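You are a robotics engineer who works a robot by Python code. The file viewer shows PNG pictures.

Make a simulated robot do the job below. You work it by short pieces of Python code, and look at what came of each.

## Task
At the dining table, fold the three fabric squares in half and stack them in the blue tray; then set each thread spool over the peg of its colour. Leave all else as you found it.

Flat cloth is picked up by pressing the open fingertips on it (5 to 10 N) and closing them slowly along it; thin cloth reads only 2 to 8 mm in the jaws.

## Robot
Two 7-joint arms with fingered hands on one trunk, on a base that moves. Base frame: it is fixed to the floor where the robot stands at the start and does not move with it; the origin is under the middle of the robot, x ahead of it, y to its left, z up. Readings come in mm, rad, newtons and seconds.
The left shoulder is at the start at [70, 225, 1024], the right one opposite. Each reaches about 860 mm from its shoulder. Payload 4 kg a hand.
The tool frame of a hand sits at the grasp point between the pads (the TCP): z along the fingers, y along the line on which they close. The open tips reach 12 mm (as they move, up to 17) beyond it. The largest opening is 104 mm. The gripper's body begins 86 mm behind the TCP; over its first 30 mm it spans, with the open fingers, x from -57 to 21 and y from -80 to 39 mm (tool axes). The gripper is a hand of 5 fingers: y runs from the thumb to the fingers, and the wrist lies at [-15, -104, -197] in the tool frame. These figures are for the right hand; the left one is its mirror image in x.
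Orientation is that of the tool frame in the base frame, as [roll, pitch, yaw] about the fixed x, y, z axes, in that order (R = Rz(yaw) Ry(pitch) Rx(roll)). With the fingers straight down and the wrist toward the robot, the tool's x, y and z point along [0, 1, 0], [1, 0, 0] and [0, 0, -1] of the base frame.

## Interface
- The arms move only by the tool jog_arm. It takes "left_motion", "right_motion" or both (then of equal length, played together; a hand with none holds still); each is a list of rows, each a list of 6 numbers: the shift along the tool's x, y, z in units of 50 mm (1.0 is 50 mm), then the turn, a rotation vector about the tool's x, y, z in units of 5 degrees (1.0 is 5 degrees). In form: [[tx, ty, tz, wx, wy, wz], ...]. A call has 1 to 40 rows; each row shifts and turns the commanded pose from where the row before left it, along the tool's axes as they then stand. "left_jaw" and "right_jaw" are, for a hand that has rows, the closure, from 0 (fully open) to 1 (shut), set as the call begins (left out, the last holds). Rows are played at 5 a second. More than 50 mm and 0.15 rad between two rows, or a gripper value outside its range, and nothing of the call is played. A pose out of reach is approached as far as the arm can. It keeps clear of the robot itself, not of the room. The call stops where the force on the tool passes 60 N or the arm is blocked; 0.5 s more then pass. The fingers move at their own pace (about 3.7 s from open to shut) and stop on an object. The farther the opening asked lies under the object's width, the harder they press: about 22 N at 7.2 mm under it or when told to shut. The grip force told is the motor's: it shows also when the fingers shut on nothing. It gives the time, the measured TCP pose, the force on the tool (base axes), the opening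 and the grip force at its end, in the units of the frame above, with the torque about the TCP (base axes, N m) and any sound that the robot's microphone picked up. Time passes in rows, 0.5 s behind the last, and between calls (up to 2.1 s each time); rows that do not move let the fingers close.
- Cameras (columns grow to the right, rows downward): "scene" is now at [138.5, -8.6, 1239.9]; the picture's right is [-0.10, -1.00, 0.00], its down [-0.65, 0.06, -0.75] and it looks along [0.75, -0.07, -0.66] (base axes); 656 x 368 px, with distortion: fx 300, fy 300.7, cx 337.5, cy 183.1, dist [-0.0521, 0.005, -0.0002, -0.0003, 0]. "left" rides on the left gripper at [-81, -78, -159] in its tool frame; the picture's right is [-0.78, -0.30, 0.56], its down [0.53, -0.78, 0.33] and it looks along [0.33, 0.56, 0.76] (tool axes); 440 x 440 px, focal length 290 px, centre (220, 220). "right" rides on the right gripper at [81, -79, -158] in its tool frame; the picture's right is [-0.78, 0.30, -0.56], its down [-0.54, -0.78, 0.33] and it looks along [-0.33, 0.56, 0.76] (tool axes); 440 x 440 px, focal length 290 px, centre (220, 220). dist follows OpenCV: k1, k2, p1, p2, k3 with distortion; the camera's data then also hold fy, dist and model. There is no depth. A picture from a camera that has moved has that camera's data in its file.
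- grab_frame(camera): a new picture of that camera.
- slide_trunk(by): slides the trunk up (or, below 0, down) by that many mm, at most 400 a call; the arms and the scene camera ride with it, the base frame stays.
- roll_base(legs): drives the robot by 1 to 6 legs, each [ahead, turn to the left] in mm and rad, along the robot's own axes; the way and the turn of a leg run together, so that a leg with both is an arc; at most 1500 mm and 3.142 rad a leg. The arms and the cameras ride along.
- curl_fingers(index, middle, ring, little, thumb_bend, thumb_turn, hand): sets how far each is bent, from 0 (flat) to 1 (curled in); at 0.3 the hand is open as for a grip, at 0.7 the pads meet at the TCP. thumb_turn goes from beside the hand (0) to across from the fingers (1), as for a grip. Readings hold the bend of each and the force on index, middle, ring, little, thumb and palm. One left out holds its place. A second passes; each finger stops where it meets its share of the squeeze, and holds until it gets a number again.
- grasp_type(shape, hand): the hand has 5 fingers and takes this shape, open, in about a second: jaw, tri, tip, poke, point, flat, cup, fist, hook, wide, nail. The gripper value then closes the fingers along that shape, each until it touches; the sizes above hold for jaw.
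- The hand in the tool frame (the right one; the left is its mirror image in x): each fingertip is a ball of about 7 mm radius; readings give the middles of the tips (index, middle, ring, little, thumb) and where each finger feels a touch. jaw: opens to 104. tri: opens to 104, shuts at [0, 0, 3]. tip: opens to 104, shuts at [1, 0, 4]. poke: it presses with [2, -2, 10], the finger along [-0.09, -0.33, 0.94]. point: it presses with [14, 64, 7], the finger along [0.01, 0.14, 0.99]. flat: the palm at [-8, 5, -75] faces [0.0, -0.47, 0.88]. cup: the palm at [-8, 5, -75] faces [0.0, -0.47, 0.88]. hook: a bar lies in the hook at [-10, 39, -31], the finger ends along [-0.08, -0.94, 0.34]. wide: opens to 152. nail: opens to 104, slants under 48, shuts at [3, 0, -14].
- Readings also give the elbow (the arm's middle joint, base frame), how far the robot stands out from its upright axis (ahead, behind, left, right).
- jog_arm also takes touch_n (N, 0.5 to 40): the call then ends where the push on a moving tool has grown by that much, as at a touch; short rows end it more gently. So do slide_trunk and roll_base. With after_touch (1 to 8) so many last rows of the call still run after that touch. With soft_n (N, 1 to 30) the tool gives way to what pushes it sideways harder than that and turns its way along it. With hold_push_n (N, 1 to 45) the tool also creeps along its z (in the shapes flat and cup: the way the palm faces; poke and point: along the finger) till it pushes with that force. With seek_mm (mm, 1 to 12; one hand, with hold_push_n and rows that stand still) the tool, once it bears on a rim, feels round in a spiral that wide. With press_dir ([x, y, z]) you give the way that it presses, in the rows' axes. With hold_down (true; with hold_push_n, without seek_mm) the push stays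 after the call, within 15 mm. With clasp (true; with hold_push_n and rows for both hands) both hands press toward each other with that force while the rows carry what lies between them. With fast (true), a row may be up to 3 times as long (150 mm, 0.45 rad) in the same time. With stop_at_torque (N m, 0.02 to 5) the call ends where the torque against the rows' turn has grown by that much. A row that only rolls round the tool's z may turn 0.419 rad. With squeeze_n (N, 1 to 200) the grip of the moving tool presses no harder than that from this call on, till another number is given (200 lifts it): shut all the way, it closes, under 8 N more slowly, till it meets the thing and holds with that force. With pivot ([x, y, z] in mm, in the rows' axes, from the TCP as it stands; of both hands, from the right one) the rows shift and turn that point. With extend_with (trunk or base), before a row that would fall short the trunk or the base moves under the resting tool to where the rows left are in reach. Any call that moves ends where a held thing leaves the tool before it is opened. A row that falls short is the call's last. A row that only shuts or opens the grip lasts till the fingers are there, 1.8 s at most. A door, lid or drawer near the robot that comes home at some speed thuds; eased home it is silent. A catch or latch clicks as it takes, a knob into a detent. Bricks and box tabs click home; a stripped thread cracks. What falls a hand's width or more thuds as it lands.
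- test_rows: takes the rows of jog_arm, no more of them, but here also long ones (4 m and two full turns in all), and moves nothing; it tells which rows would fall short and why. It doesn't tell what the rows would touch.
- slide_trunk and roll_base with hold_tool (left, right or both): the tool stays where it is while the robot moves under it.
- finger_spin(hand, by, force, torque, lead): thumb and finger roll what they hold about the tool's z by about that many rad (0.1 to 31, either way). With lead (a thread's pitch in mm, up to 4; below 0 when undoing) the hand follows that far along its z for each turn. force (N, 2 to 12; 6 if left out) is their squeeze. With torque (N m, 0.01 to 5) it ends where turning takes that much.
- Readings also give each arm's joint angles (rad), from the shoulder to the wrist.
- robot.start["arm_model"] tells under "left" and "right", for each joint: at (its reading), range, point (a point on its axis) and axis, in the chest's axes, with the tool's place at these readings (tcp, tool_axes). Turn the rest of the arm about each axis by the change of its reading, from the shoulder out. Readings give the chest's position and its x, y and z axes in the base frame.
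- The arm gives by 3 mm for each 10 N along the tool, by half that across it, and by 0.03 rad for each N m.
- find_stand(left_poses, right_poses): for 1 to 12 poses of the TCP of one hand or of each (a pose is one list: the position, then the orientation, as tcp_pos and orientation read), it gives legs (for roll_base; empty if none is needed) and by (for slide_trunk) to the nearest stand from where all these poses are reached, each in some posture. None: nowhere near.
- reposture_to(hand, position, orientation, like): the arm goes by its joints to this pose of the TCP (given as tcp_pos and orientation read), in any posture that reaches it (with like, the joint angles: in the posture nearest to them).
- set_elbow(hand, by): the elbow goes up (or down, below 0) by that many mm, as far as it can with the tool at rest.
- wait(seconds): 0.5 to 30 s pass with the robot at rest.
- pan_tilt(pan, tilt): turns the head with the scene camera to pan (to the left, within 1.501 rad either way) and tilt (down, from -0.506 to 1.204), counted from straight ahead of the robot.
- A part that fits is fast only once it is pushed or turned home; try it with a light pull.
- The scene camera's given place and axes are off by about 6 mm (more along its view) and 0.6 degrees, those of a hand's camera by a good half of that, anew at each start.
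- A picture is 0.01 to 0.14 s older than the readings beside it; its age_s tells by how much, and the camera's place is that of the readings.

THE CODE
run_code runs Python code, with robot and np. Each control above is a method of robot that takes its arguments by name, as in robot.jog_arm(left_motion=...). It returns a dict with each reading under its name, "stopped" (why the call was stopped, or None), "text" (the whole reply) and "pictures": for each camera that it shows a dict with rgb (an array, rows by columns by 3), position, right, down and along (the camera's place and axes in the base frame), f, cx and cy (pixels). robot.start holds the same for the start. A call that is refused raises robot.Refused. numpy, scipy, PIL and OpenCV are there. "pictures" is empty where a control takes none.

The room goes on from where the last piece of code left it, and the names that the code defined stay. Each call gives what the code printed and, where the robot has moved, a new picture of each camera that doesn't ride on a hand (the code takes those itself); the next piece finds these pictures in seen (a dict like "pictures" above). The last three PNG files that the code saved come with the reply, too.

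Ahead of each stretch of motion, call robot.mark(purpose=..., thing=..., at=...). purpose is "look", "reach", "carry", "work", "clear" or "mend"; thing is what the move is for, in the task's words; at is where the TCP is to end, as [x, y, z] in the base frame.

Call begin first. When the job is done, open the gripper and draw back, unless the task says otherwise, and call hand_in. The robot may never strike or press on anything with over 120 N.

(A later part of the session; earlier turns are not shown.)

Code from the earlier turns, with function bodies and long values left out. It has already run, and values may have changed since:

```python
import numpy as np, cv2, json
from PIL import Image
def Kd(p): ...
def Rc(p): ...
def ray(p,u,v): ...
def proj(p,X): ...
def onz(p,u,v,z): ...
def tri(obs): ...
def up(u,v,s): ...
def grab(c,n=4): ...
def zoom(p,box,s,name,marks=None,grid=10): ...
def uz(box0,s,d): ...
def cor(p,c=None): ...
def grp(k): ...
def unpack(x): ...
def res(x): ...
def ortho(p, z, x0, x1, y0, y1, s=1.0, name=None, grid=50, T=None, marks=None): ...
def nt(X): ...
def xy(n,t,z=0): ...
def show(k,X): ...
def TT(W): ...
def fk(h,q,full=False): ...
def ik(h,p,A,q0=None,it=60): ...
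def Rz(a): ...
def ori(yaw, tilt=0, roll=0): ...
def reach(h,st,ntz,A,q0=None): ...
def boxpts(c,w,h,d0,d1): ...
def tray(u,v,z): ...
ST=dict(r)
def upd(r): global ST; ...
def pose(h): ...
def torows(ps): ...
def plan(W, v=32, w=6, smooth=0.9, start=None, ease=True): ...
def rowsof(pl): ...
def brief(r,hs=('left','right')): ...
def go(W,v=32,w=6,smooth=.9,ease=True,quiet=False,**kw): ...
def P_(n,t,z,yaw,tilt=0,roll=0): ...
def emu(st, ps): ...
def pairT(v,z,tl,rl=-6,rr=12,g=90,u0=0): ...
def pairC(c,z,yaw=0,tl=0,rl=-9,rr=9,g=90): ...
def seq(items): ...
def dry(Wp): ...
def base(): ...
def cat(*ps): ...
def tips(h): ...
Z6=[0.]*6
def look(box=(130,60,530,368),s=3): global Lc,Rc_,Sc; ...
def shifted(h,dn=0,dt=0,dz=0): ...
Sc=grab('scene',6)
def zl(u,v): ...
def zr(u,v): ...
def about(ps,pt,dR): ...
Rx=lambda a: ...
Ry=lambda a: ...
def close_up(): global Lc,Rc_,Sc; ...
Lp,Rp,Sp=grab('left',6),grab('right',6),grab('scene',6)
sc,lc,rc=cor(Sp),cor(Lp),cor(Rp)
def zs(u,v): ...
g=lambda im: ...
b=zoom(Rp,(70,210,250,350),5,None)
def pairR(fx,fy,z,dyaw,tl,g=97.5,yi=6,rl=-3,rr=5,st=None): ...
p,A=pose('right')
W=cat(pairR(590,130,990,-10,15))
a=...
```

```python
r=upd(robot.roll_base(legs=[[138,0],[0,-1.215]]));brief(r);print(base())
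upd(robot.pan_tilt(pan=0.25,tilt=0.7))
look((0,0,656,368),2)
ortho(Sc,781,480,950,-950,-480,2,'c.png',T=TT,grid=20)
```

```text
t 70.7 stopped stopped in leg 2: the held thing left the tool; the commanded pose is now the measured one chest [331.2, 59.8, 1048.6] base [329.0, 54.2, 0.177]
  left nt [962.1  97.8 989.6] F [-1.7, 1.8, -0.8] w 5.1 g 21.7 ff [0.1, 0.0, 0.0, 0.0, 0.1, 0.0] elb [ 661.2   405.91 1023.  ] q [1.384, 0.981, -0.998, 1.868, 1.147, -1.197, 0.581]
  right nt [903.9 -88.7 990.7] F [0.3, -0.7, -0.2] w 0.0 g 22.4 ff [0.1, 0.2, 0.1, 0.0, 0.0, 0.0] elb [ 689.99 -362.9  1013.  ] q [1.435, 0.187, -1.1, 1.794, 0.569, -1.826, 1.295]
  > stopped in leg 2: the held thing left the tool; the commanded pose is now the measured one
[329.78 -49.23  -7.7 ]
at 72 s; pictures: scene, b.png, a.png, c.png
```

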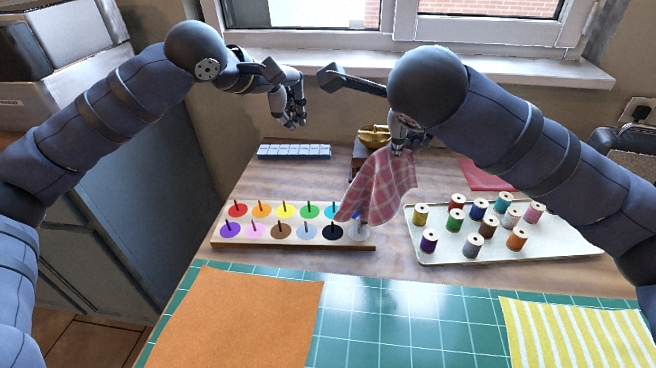

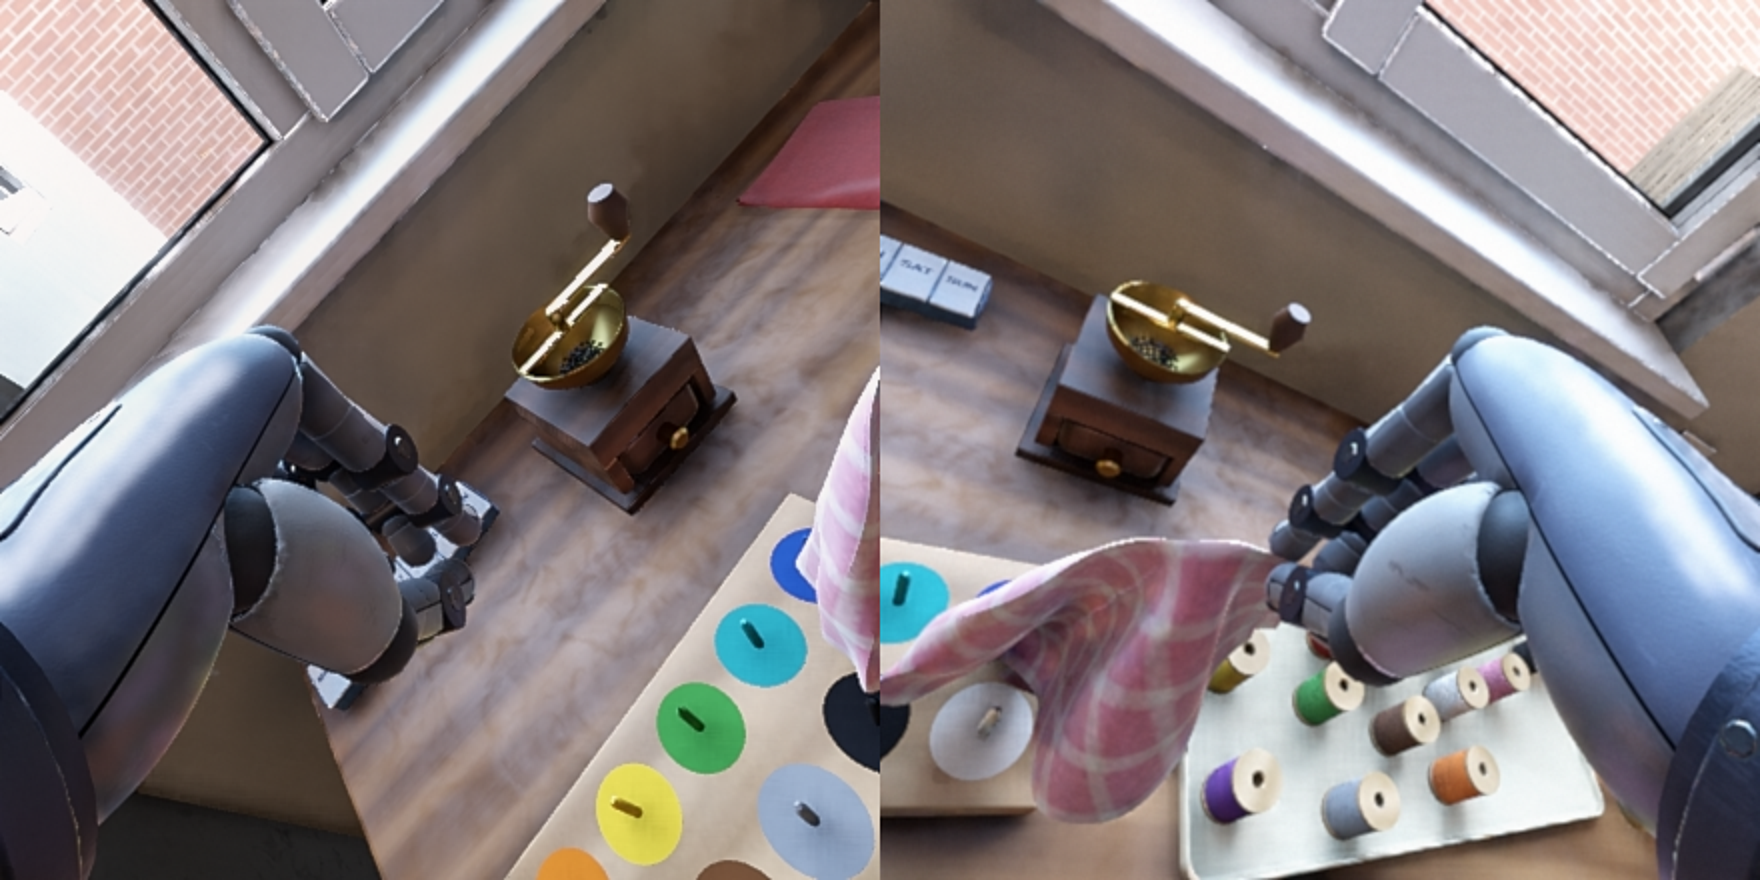

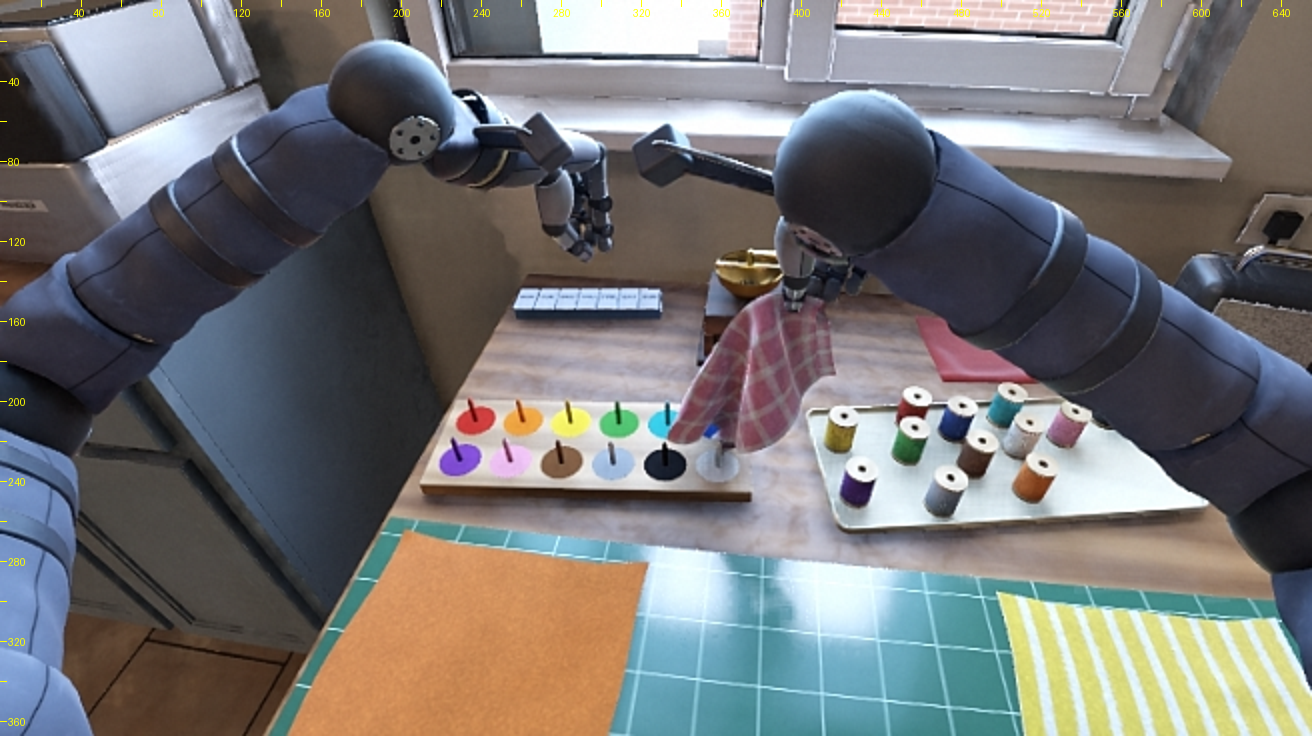

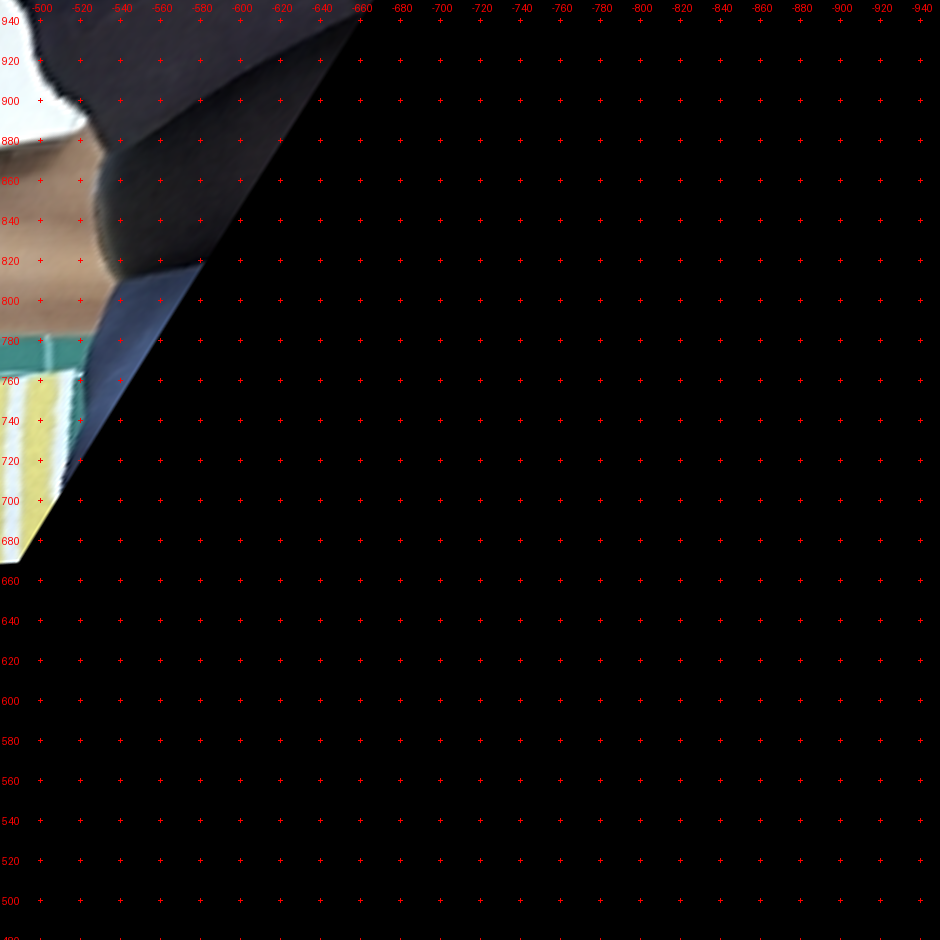

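```python
print(ST['left_fingertips'],ST['right_fingertips'])
pl,pr=pose('left'),pose('right')
W={'right':[(pr[0]+xy(-10,-5,45),pr[1]),P_(770,-215,1030,-3,20,4)],'left':[(pl[0]+xy(-20,5,10),pl[1]),P_(800,90,960,-15,15,-5)]}
dry(W)
robot.mark(purpose='mend',thing='pink fabric square',at=[float(x) for x in W['right'][-1][0]])
r=go(W,v=[14,18],w=4,left_jaw=.45)
look((200,60,560,368),4)
```

```text
[[-6.9, 0.9, 3.8], [10.7, 5.2, 3.9], [26.5, 2.7, -0.3], [42.2, 40.3, -12.1], [0.6, -13.5, 1.8]] [[6.1, -3.3, 1.2], [-13.1, -2.0, 2.5], [-26.8, -2.0, 0.4], [-43.0, 1.7, -12.1], [-0.9, -15.9, 1.9]]
    ['every row is in reach']
t 75.5 stopped None chest [331.2, 59.7, 1048.7] base [329.0, 54.2, 0.177]
  right nt [ 769.2 -214.4 1030. ] F [0.0, 0.9, -1.3] w 0.0 g 22.2 ff [0.0, 0.0, 0.0, 0.1, 0.0, 0.0] elb [ 592.02 -523.62 1067.  ] q [1.604, 0.764, -1.038, 2.407, 0.995, -1.765, 1.363]
  left nt [800.   89.8 959.5] F [-0.1, 1.3, -0.1] w 57.1 g 0.0 ff [0.0, 0.0, 0.1, 0.0, 0.0, 0.1] elb [ 605.73  448.98 1025.  ] q [1.311, 1.192, -0.953, 2.501, 1.023, -1.408, 1.147]
  > left joints allow a turn about the tool's z of: [4.189, -1.745]
  > right joints allow a turn about the tool's z of: [1.571, -4.363]
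at 76 s; pictures: scene, b.png, a.png
```

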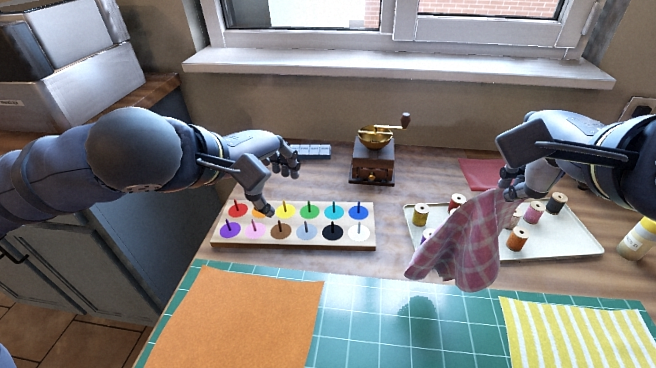

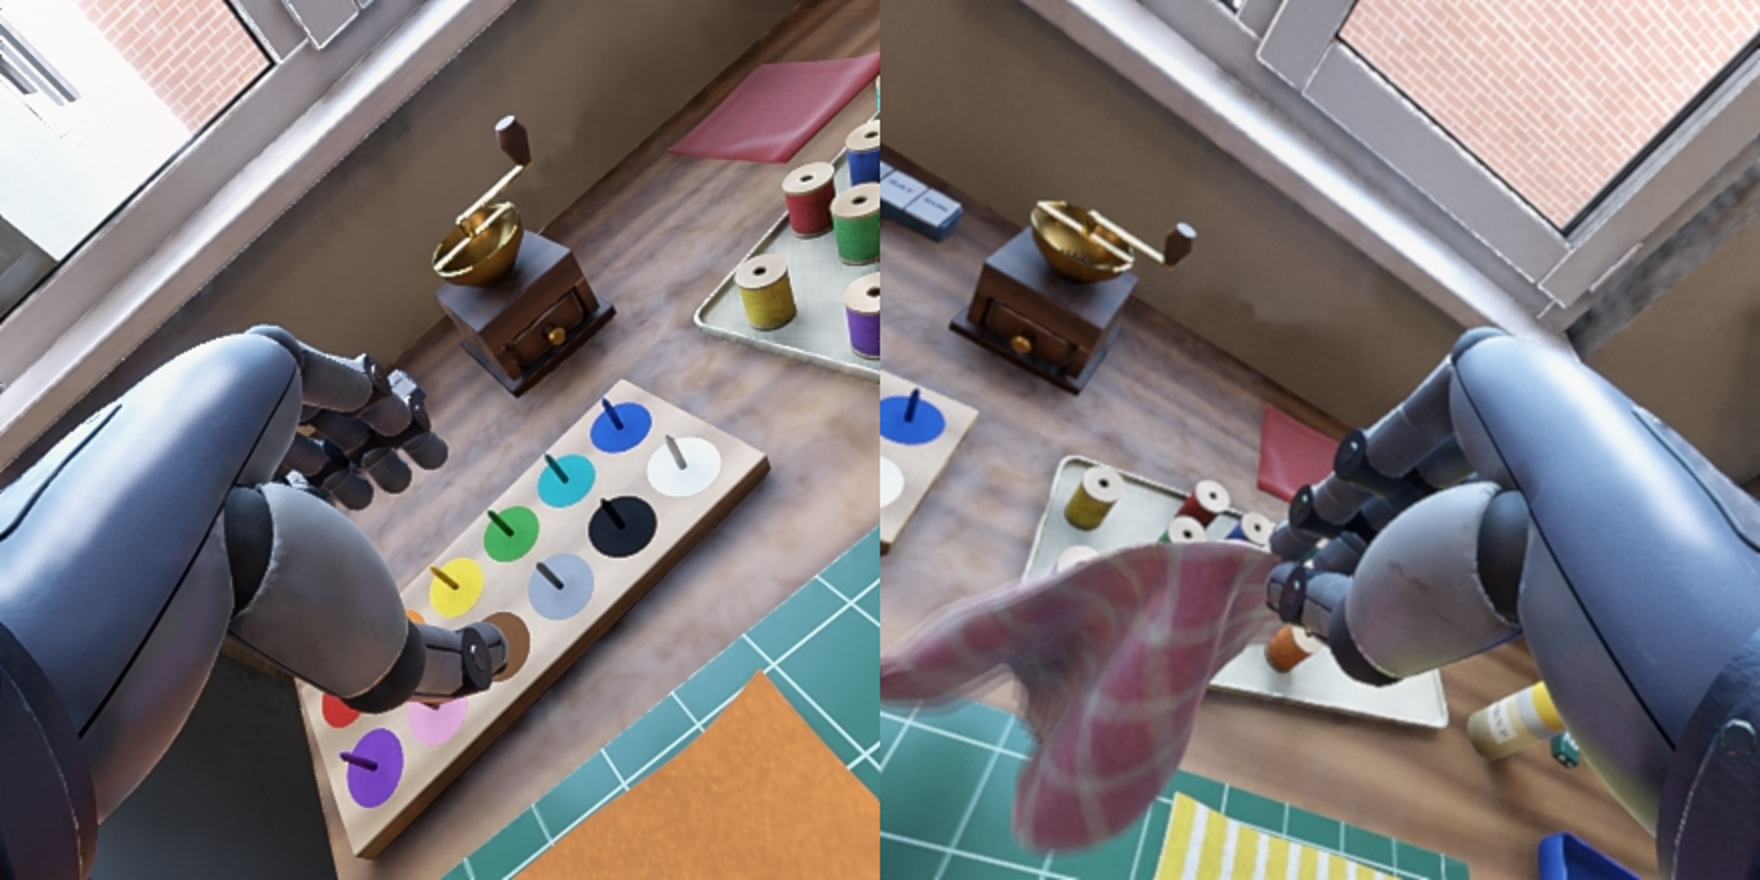

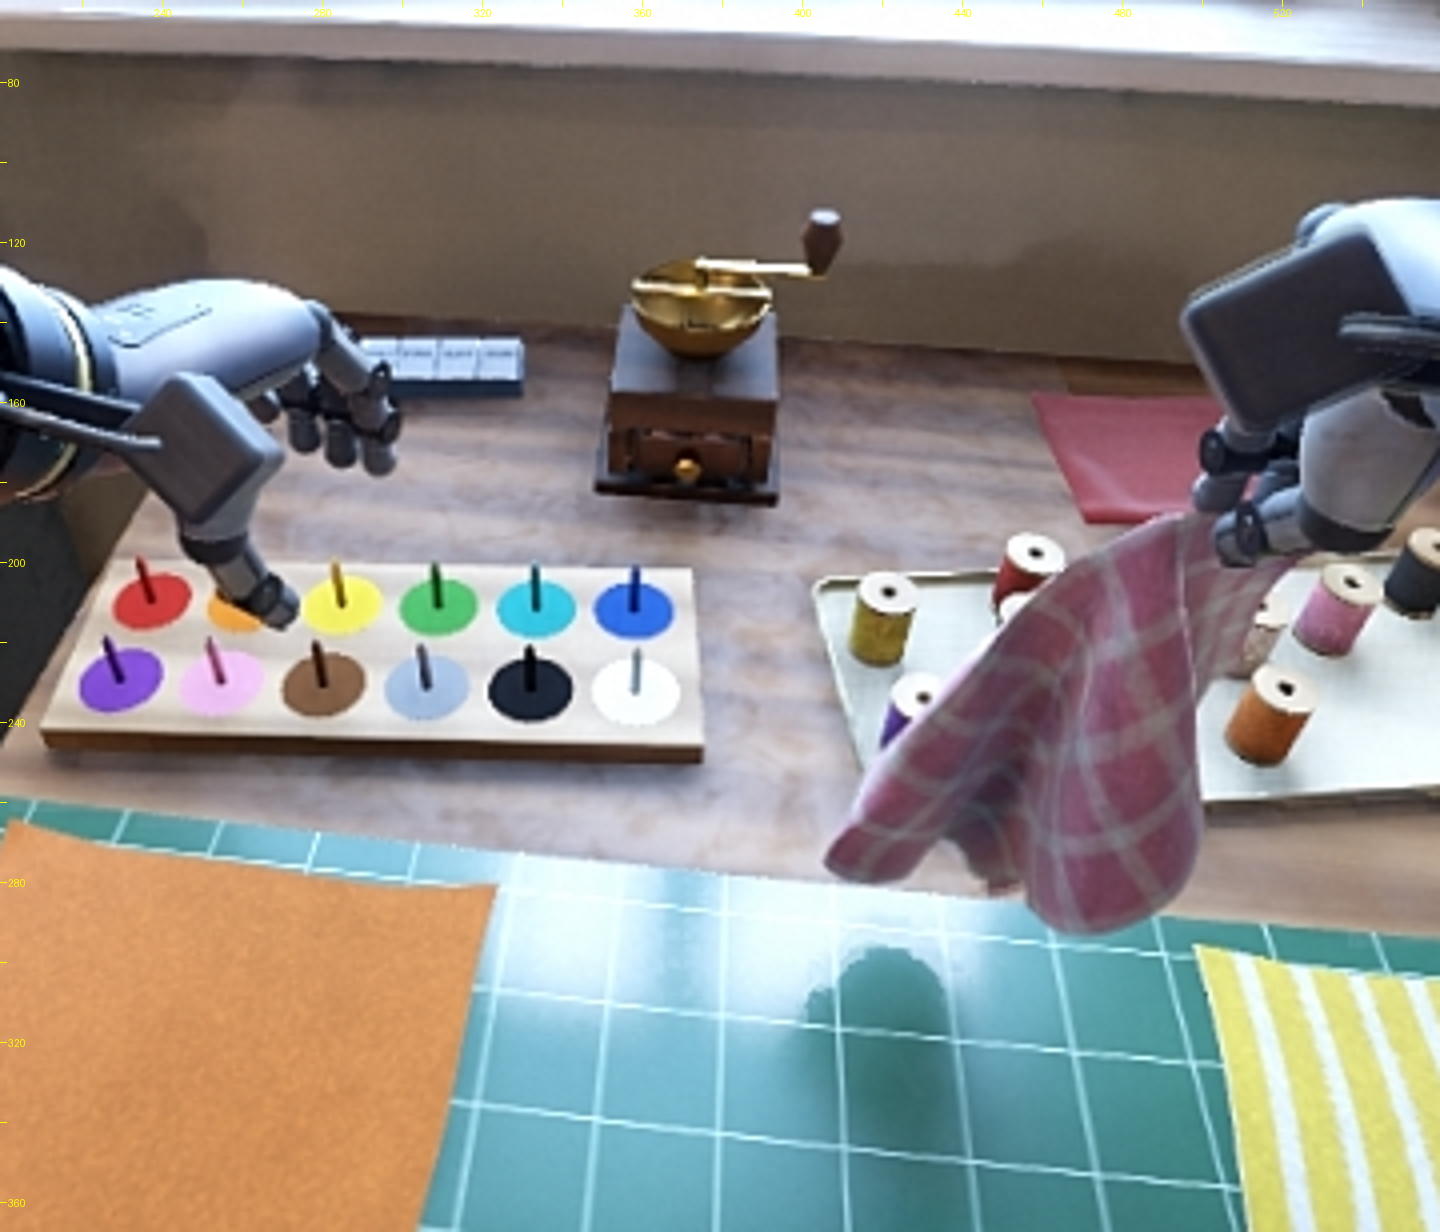

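```python
Lp,Rp,Sp=grab('left',5),grab('right',5),grab('scene',5)
sc,lc,rc=cor(Sp),cor(Lp),cor(Rp)
print(nt(Sp['position']),nt(Rp['position']))
Image.fromarray(g(zoom(Sp,(395,165,535,305),9,None))).save('a.png')
Image.fromarray(g(zoom(Rp,(0,255,225,440),6,None))).save('b.png')
```

```text
[ 471.97  -40.9  1266.1 ] [ 644.14 -136.88 1156.7 ]
at 80 s; pictures: a.png, b.png
```

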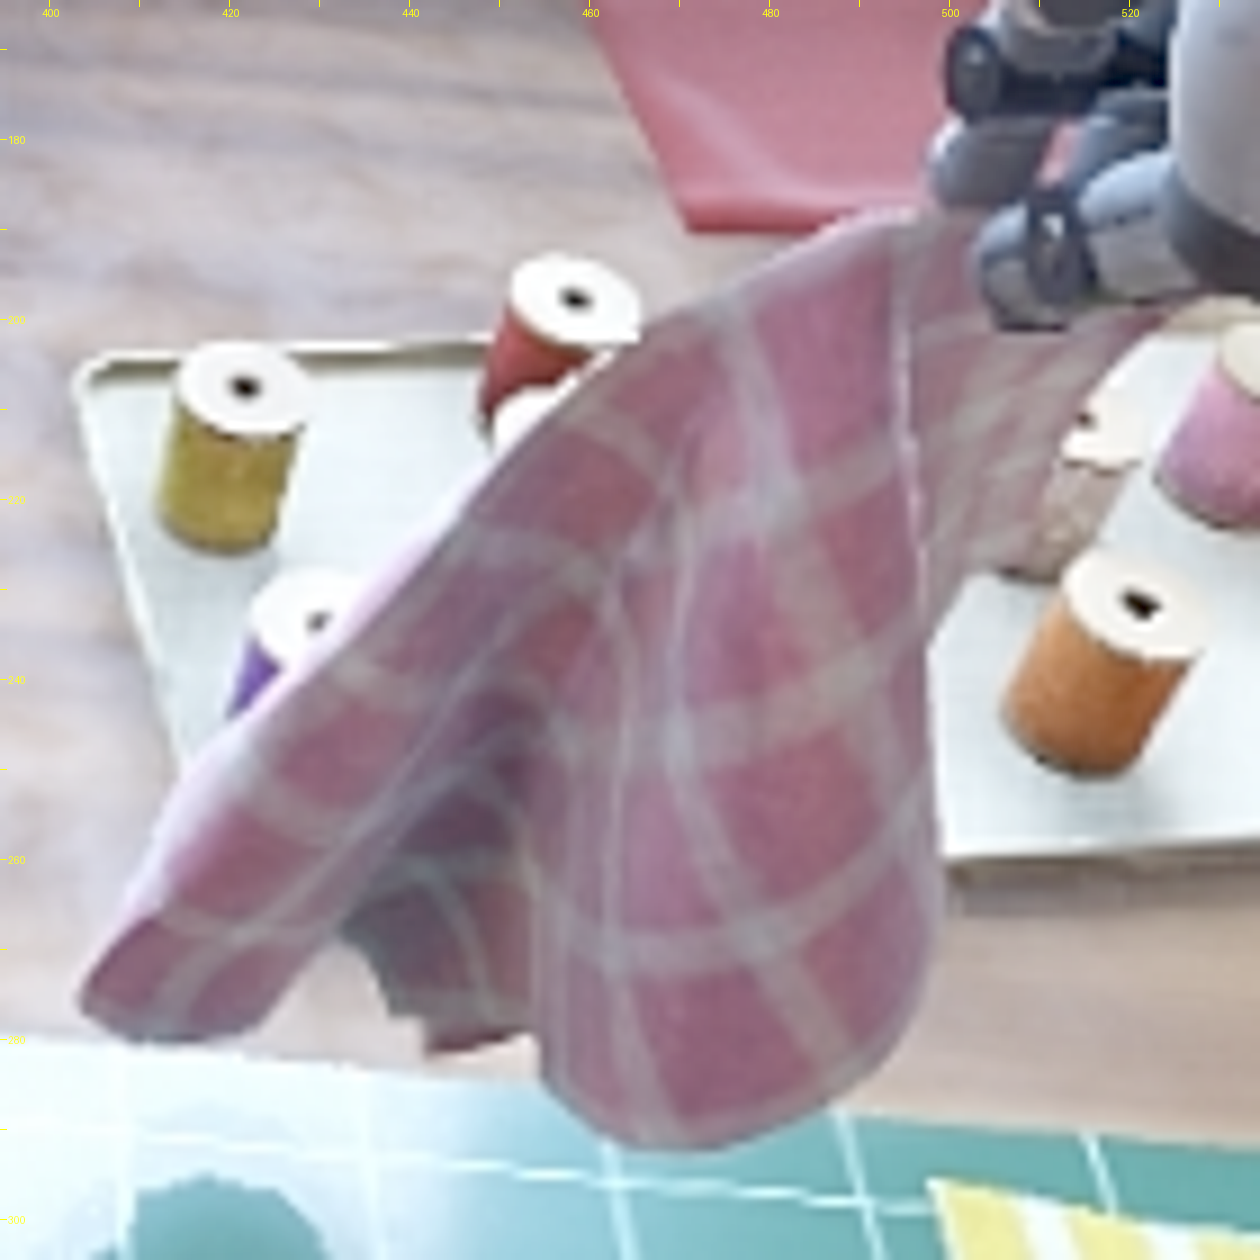

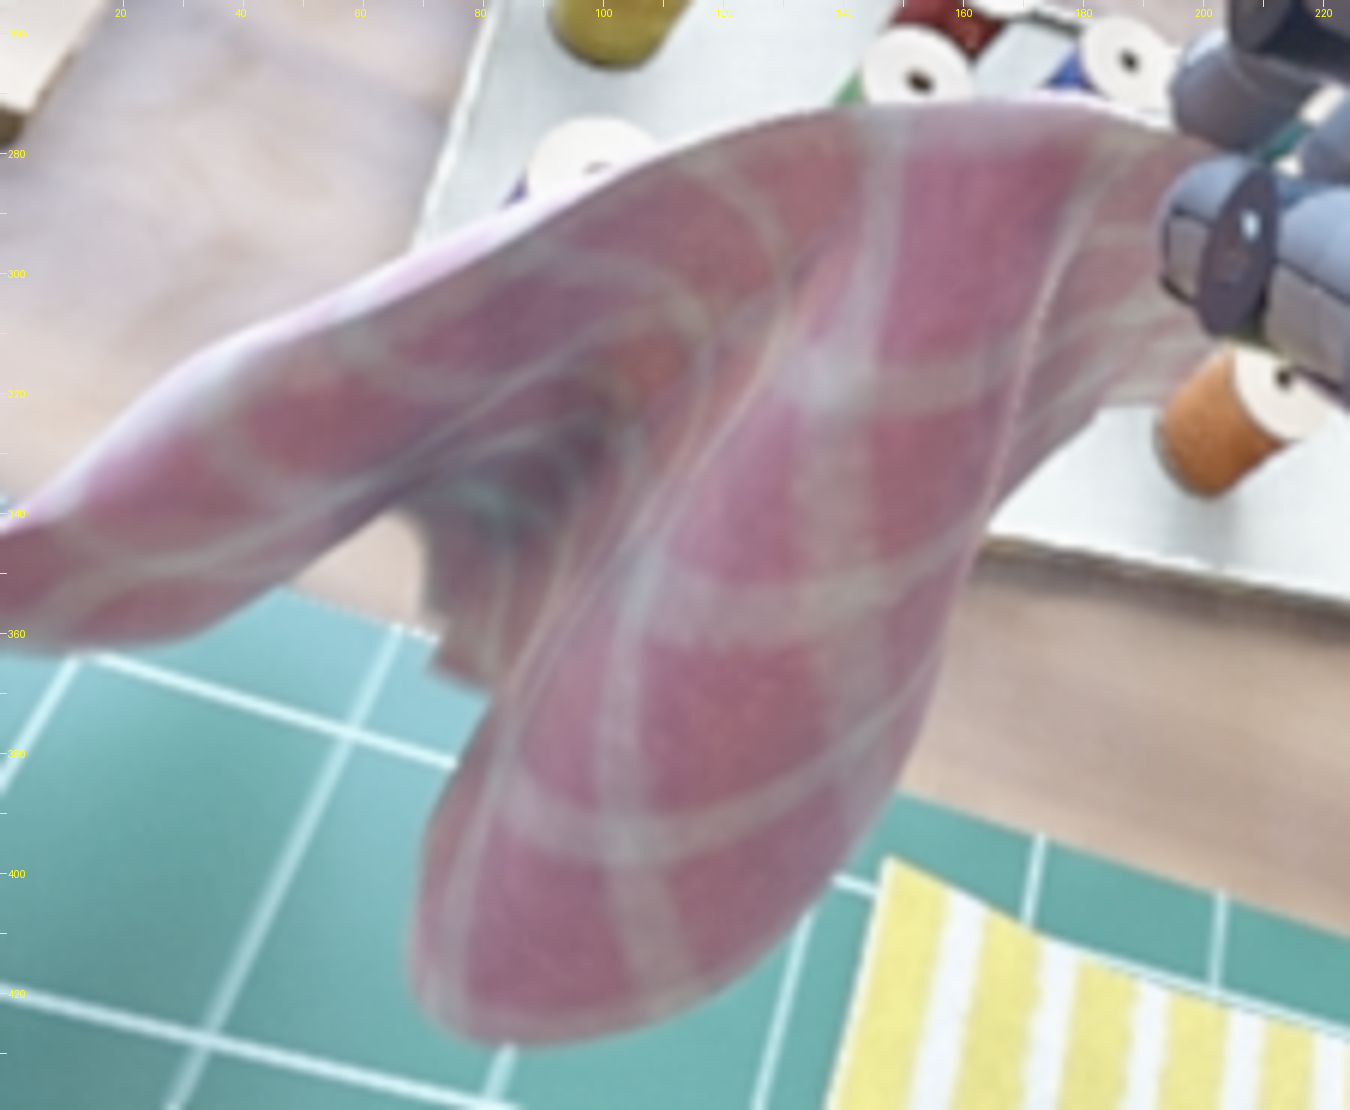

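```python
def z_(b,s,u,v): return b[0]+(u+.5)/s-.5,b[1]+(v+.5)/s-.5
ms=dict(A=((730,300),(885,115)),B=((570,405),(690,165)),C=((465,530),(530,250)),D=((335,665),(350,335)),E=((240,775),(215,430)),F=((150,915),(55,515)),F2=((230,935),(150,565)),E2=((335,840),(300,490)),c1=((425,1055),(428,668)),c2=((385,1012),(422,610)),low=((680,1148),(500,1045)))
for k,(a,b) in ms.items():
    X,e=tri([(sc,*z_((395,165),9,*a)),(rc,*z_((0,255),6,*b))]);print(k,nt(X).round(),e)
o,d=ray(sc,*z_((395,165),9,80,995));print([nt(o+d*s).round() for s in (480,500,520,540)])
```

```text
A [ 766. -176. 1006.] [0.6, 0.6]
B [ 771. -163.  978.] [0.4, 0.4]
C [ 770. -153.  951.] [0.3, 0.3]
D [ 770. -140.  916.] [0.5, 0.5]
E [ 766. -130.  889.] [2.0, 2.0]
F [ 762. -118.  855.] [0.1, 0.1]
F2 [ 760. -133.  854.] [0.3, 0.3]
E2 [ 766. -146.  877.] [0.8, 0.8]
c1 [ 782. -183.  788.] [0.1, 0.1]
c2 [ 793. -178.  785.] [0.5, 0.5]
low [ 711. -197.  876.] [2.6, 2.6]
[array([ 737., -104.,  866.]), array([ 748., -106.,  850.]), array([ 759., -109.,  833.]), array([ 770., -112.,  817.])]
at 80 s; pictures: none, as the robot has not moved
```

```python
G=P_(765,-137,854,0,0,-55)
pre=(G[0]-G[1][:,2]*55,G[1])
W={'left':[pre]};dry(W)
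robot.mark(purpose='mend',thing='pink fabric square',at=[float(x) for x in G[0]])
r=go(W,v=26,w=6)
Lp=grab('left',3);Sp=grab('scene',3);lc,sc=cor(Lp),cor(Sp)
pts=[xy(766,-130,889),xy(762,-118,855),xy(759,-109,833),G[0]]
zoom(Lp,(110,100,440,400),4,'b.png',marks=proj(lc,pts),grid=20);zoom(Sp,(300,140,540,340),5,'a.png',marks=proj(sc,pts),grid=20)
```

```text
['every row is in reach']
t 82.1 stopped None chest [331.1, 59.5, 1048.9] base [329.0, 54.2, 0.177]
  left nt [764.8 -91.9 886.4] F [-1.2, 1.5, -1.4] w 57.1 g 0.1 ff [0.1, 0.1, 0.0, 0.1, 0.0, 0.0] elb [640.65 374.7  896.  ] q [0.82, 0.829, -1.04, 2.456, 0.456, -1.07, 1.991]
  > left joints allow a turn about the tool's z of: [6.283, -1.396]
at 82 s; pictures: scene, b.png, a.png
```

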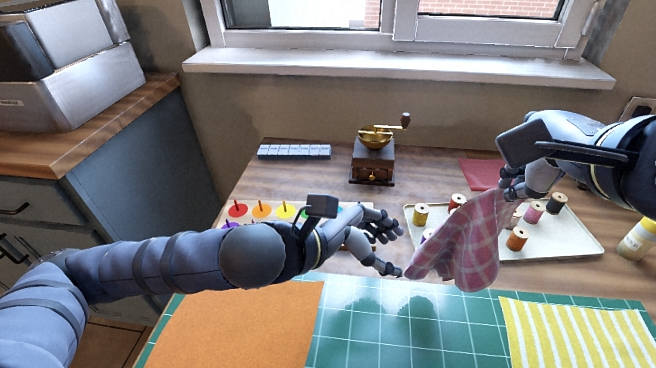

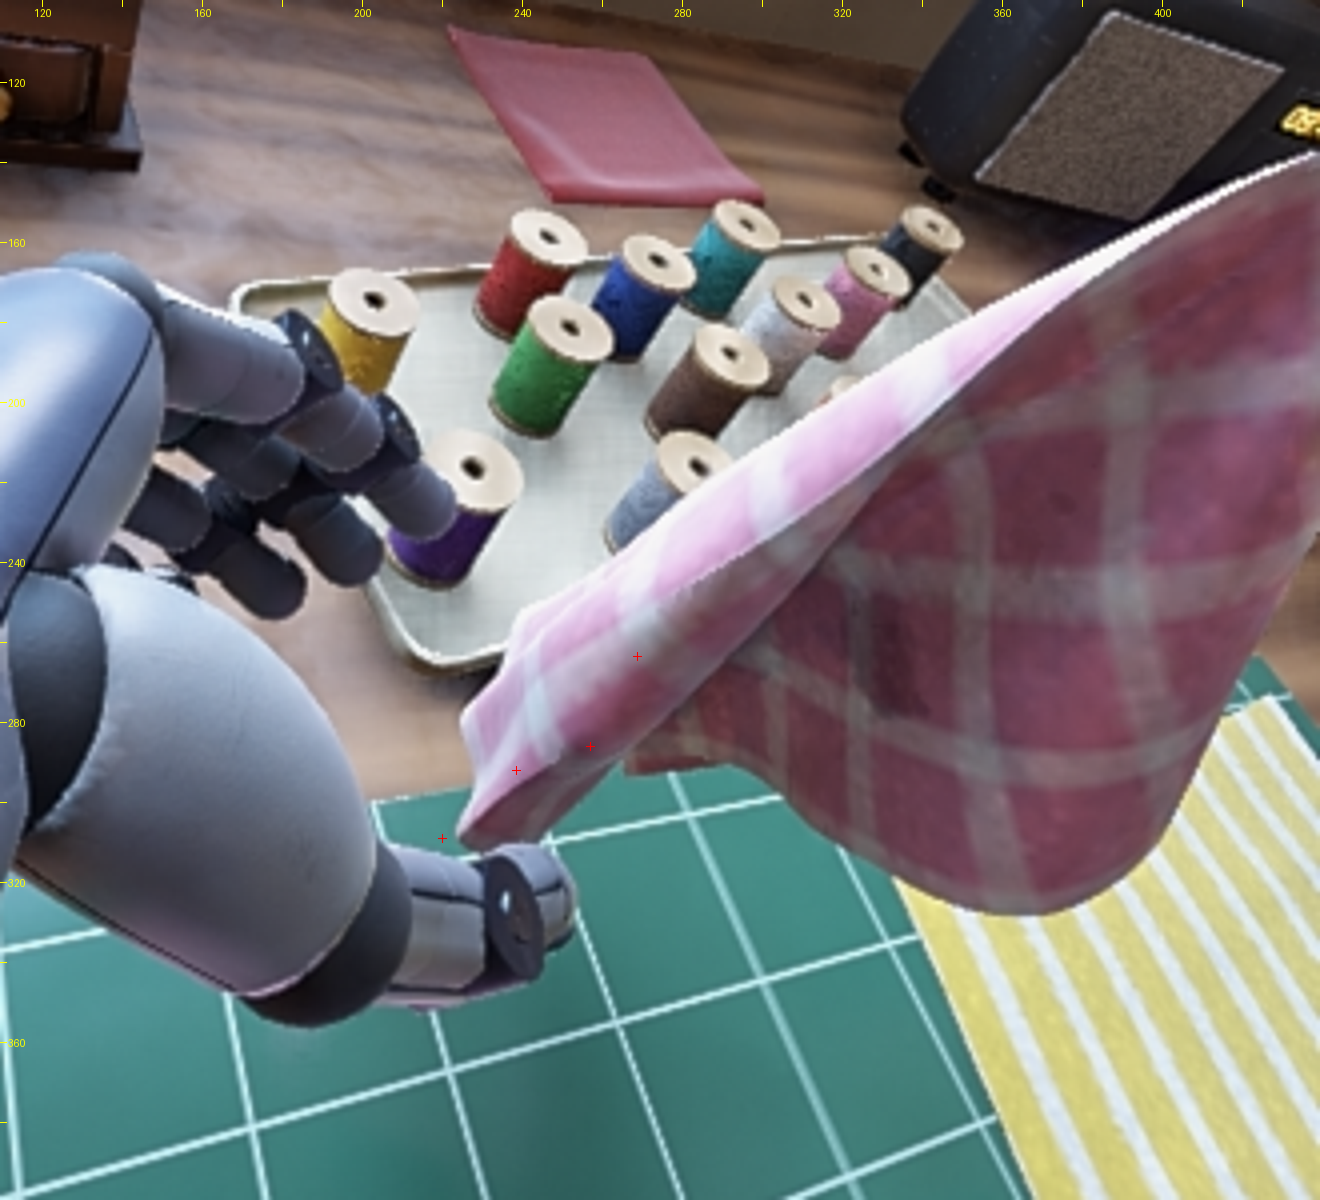

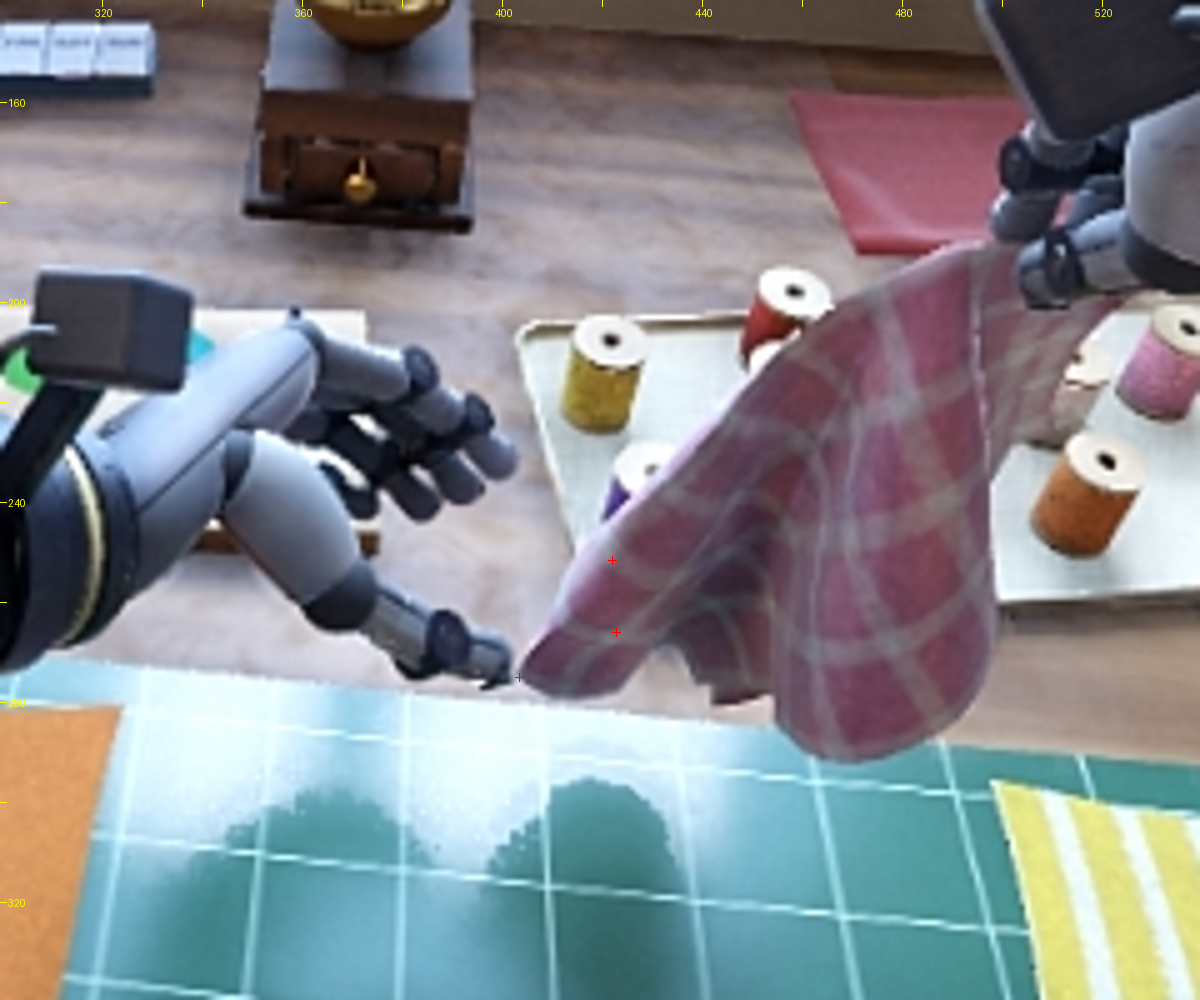

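```python
G=P_(774,-138,856,0,0,-55)
mid=(G[0]-G[1][:,2]*38,G[1])
r=go({'left':[mid,G]},v=12,quiet=True)
r=upd(robot.jog_arm(left_motion=[Z6]*10,left_jaw=1,squeeze_n=10));brief(r)
print(ST['left_fingertips'])
Lp=grab('left',3);Sp=grab('scene',3)
zoom(Lp,(110,100,440,400),4,'b.png',grid=20);zoom(Sp,(300,140,540,340),5,'a.png',grid=20)
```

```text
t 88.4 stopped None chest [331.2, 59.5, 1048.9] base [329.0, 54.2, 0.177]
  left nt [ 774.1 -138.2  856. ] F [-1.2, 1.9, -1.2] w 0.0 g 9.2 ff [0.0, 0.1, 0.1, 0.0, 0.0, 0.0] elb [654.83 327.06 862.  ] q [0.785, 0.651, -1.112, 2.335, 0.312, -1.101, 1.974]
  right nt [ 769.6 -214.6 1029.9] F [-0.8, -0.3, -1.9] w 0.0 g 21.7 ff [0.0, 0.1, 0.0, 0.1, 0.0, 0.0] elb [ 591.72 -524.57 1067.  ] q [1.6, 0.766, -1.042, 2.41, 0.984, -1.761, 1.367]
  > left_mean force: [-1.27, 1.65, -1.23]
  > right_mean force: [-0.73, -0.11, -1.97]
  > left joints allow a turn about the tool's z of: [6.109, -1.571]
[[-6.6, 2.2, 4.3], [11.6, 3.4, 6.1], [27.4, -0.7, -0.8], [43.4, 1.4, -11.8], [-0.7, -9.3, 4.8]]
at 88 s; pictures: scene, b.png, a.png
```

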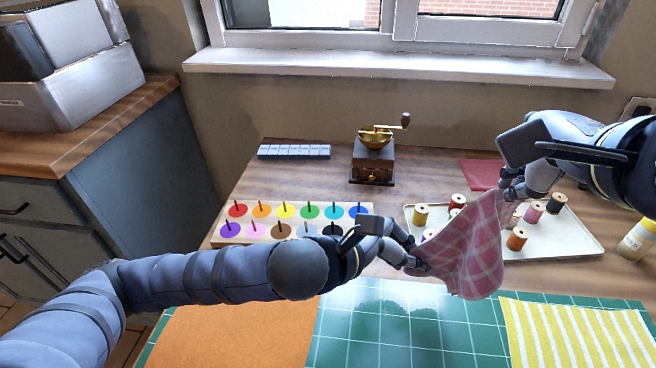

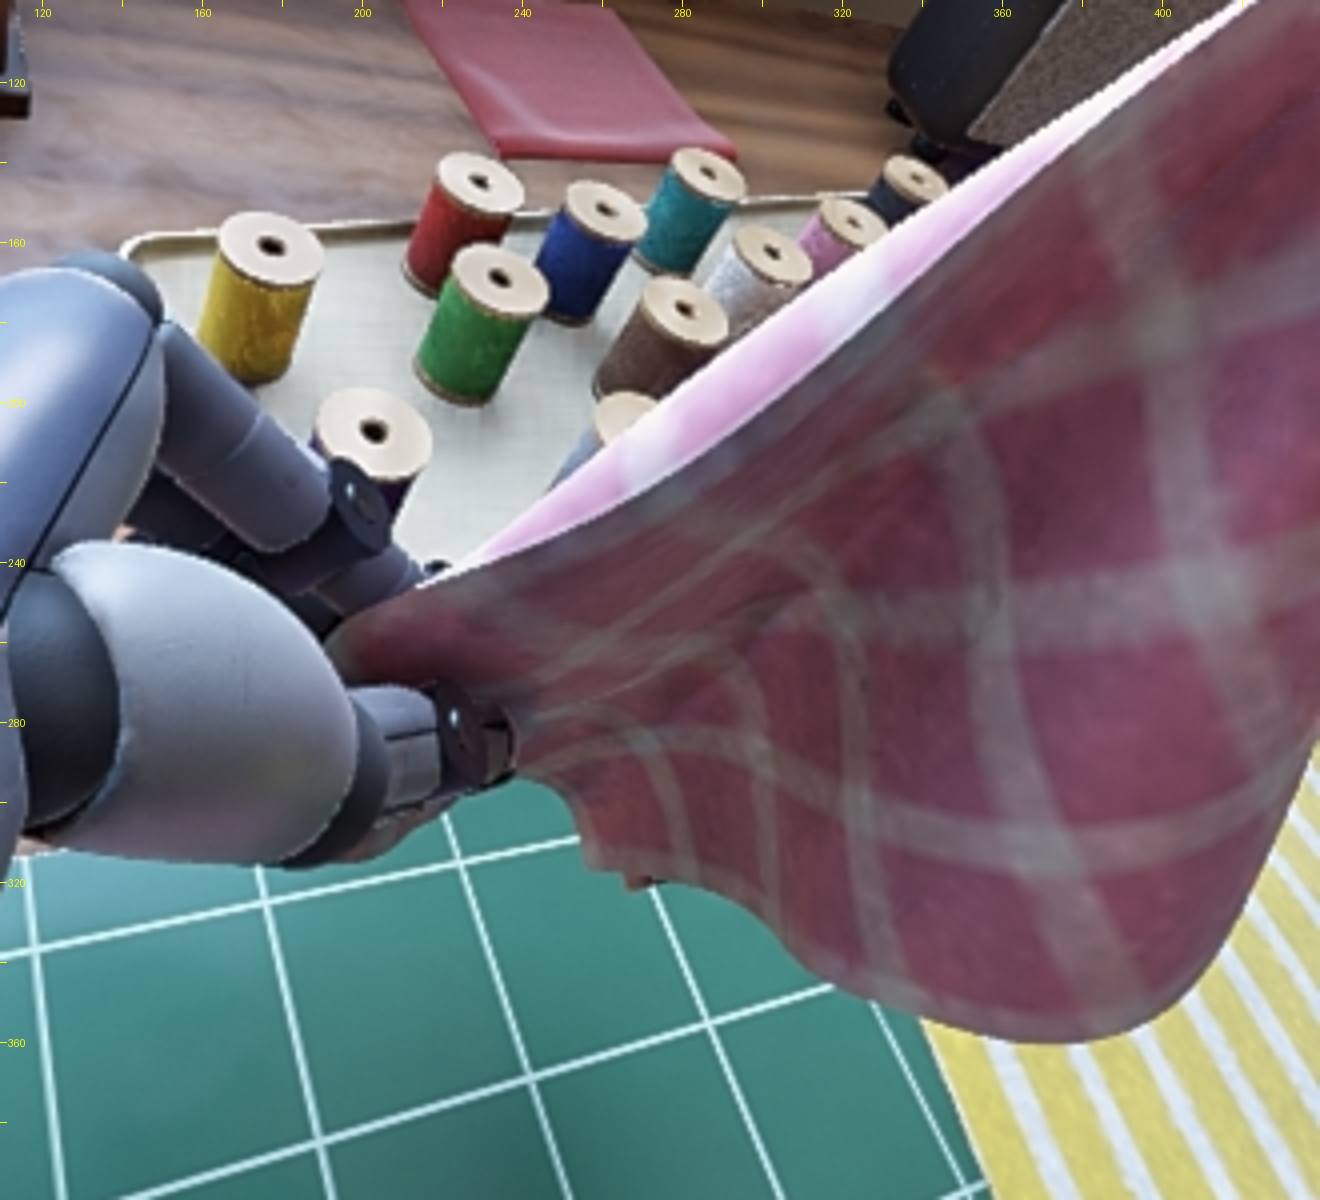

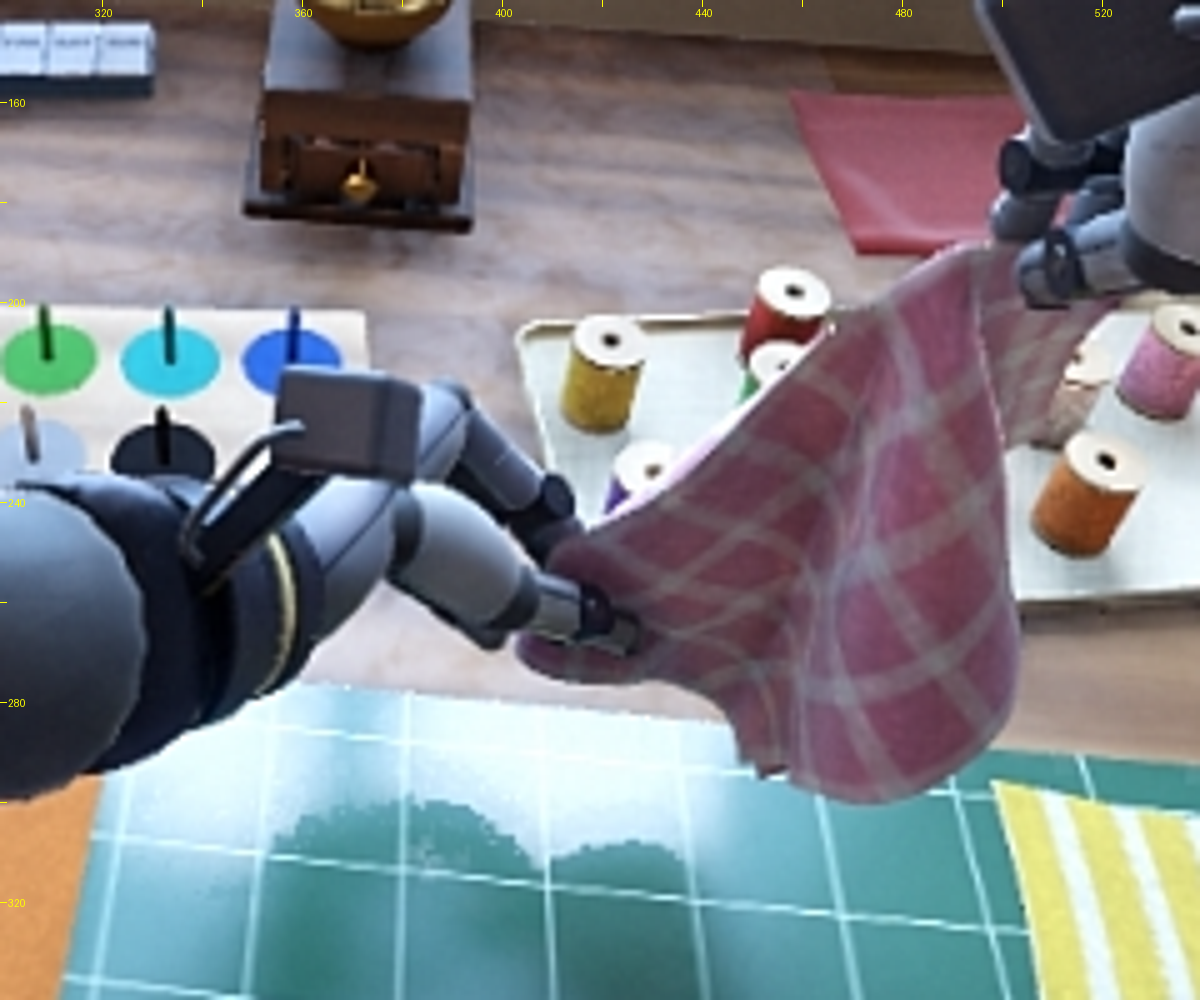

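```python
def lower(d,h,dz): d=dict(d);d[h]=(d[h][0]-[0,0,dz],d[h][1]);return d
A1={'right':P_(775,-200,1012,-3,18,6),'left':P_(788,-55,905,-10,8,-30)}
A2=lower(pairR(545,125,1000,-10,15,g=92,yi=4,rl=-6,rr=8),'left',32)
W=cat(A1,A2);dry(W)
robot.mark(purpose='carry',thing='pink fabric square',at=[float(x) for x in xy(*tray(-92,60,780))])
r=go(W,v=14,w=4)
print(ST['left_fingertips'],ST['right_fingertips'])
for h in('left','right'):
    x,y,a=ST['robot x, y, heading'];e=Rz(-np.degrees(a))@(np.array(ST[h+'_elbow'])-[x,y,0]);print(h,e,'after turn',np.array([330,-49,0])+Rz(-77)@e)
Sp=grab('scene',1);zoom(Sp,(200,60,500,300),5,'a.png',grid=20)
```

```text
['every row is in reach']
t 93.7 stopped None chest [331.1, 59.7, 1048.1] base [329.0, 54.2, 0.177]
  right nt [ 858.9  -86.3 1000.3] F [-0.2, -1.3, -2.9] w 0.0 g 21.6 ff [0.0, 0.0, 0.1, 0.0, 0.0, 0.1] elb [ 683.62 -389.22 1070.  ] q [1.62, 0.272, -1.26, 1.948, 0.784, -1.819, 1.573]
  left nt [914.6  89.4 966.8] F [-1.3, 0.9, -1.5] w 0.0 g 10.1 ff [0.0, 0.0, 0.0, 0.1, 0.1, 0.0] elb [ 635.03  429.04 1020.  ] q [1.342, 1.086, -1.028, 2.063, 1.124, -1.152, 0.759]
  > left joints allow a turn about the tool's z of: [3.491, -2.793]
  > right joints allow a turn about the tool's z of: [1.92, -4.189]
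[[-6.6, 2.2, 4.3], [11.6, 3.4, 6.1], [27.4, -0.7, -0.8], [43.4, 1.4, -11.8], [0.1, -9.6, 3.3]] [[6.1, -3.3, 1.2], [-13.1, -2.0, 2.5], [-26.8, -2.0, 0.4], [-43.0, 1.7, -12.1], [-0.4, -15.8, 1.8]]
left [ 238.38  514.87 1020.  ] after turn [ 885.3  -165.45 1020.  ]
right [ 396.22 -289.49 1070.  ] after turn [ 137.06 -500.18 1070.  ]
at 94 s; pictures: scene, a.png
```

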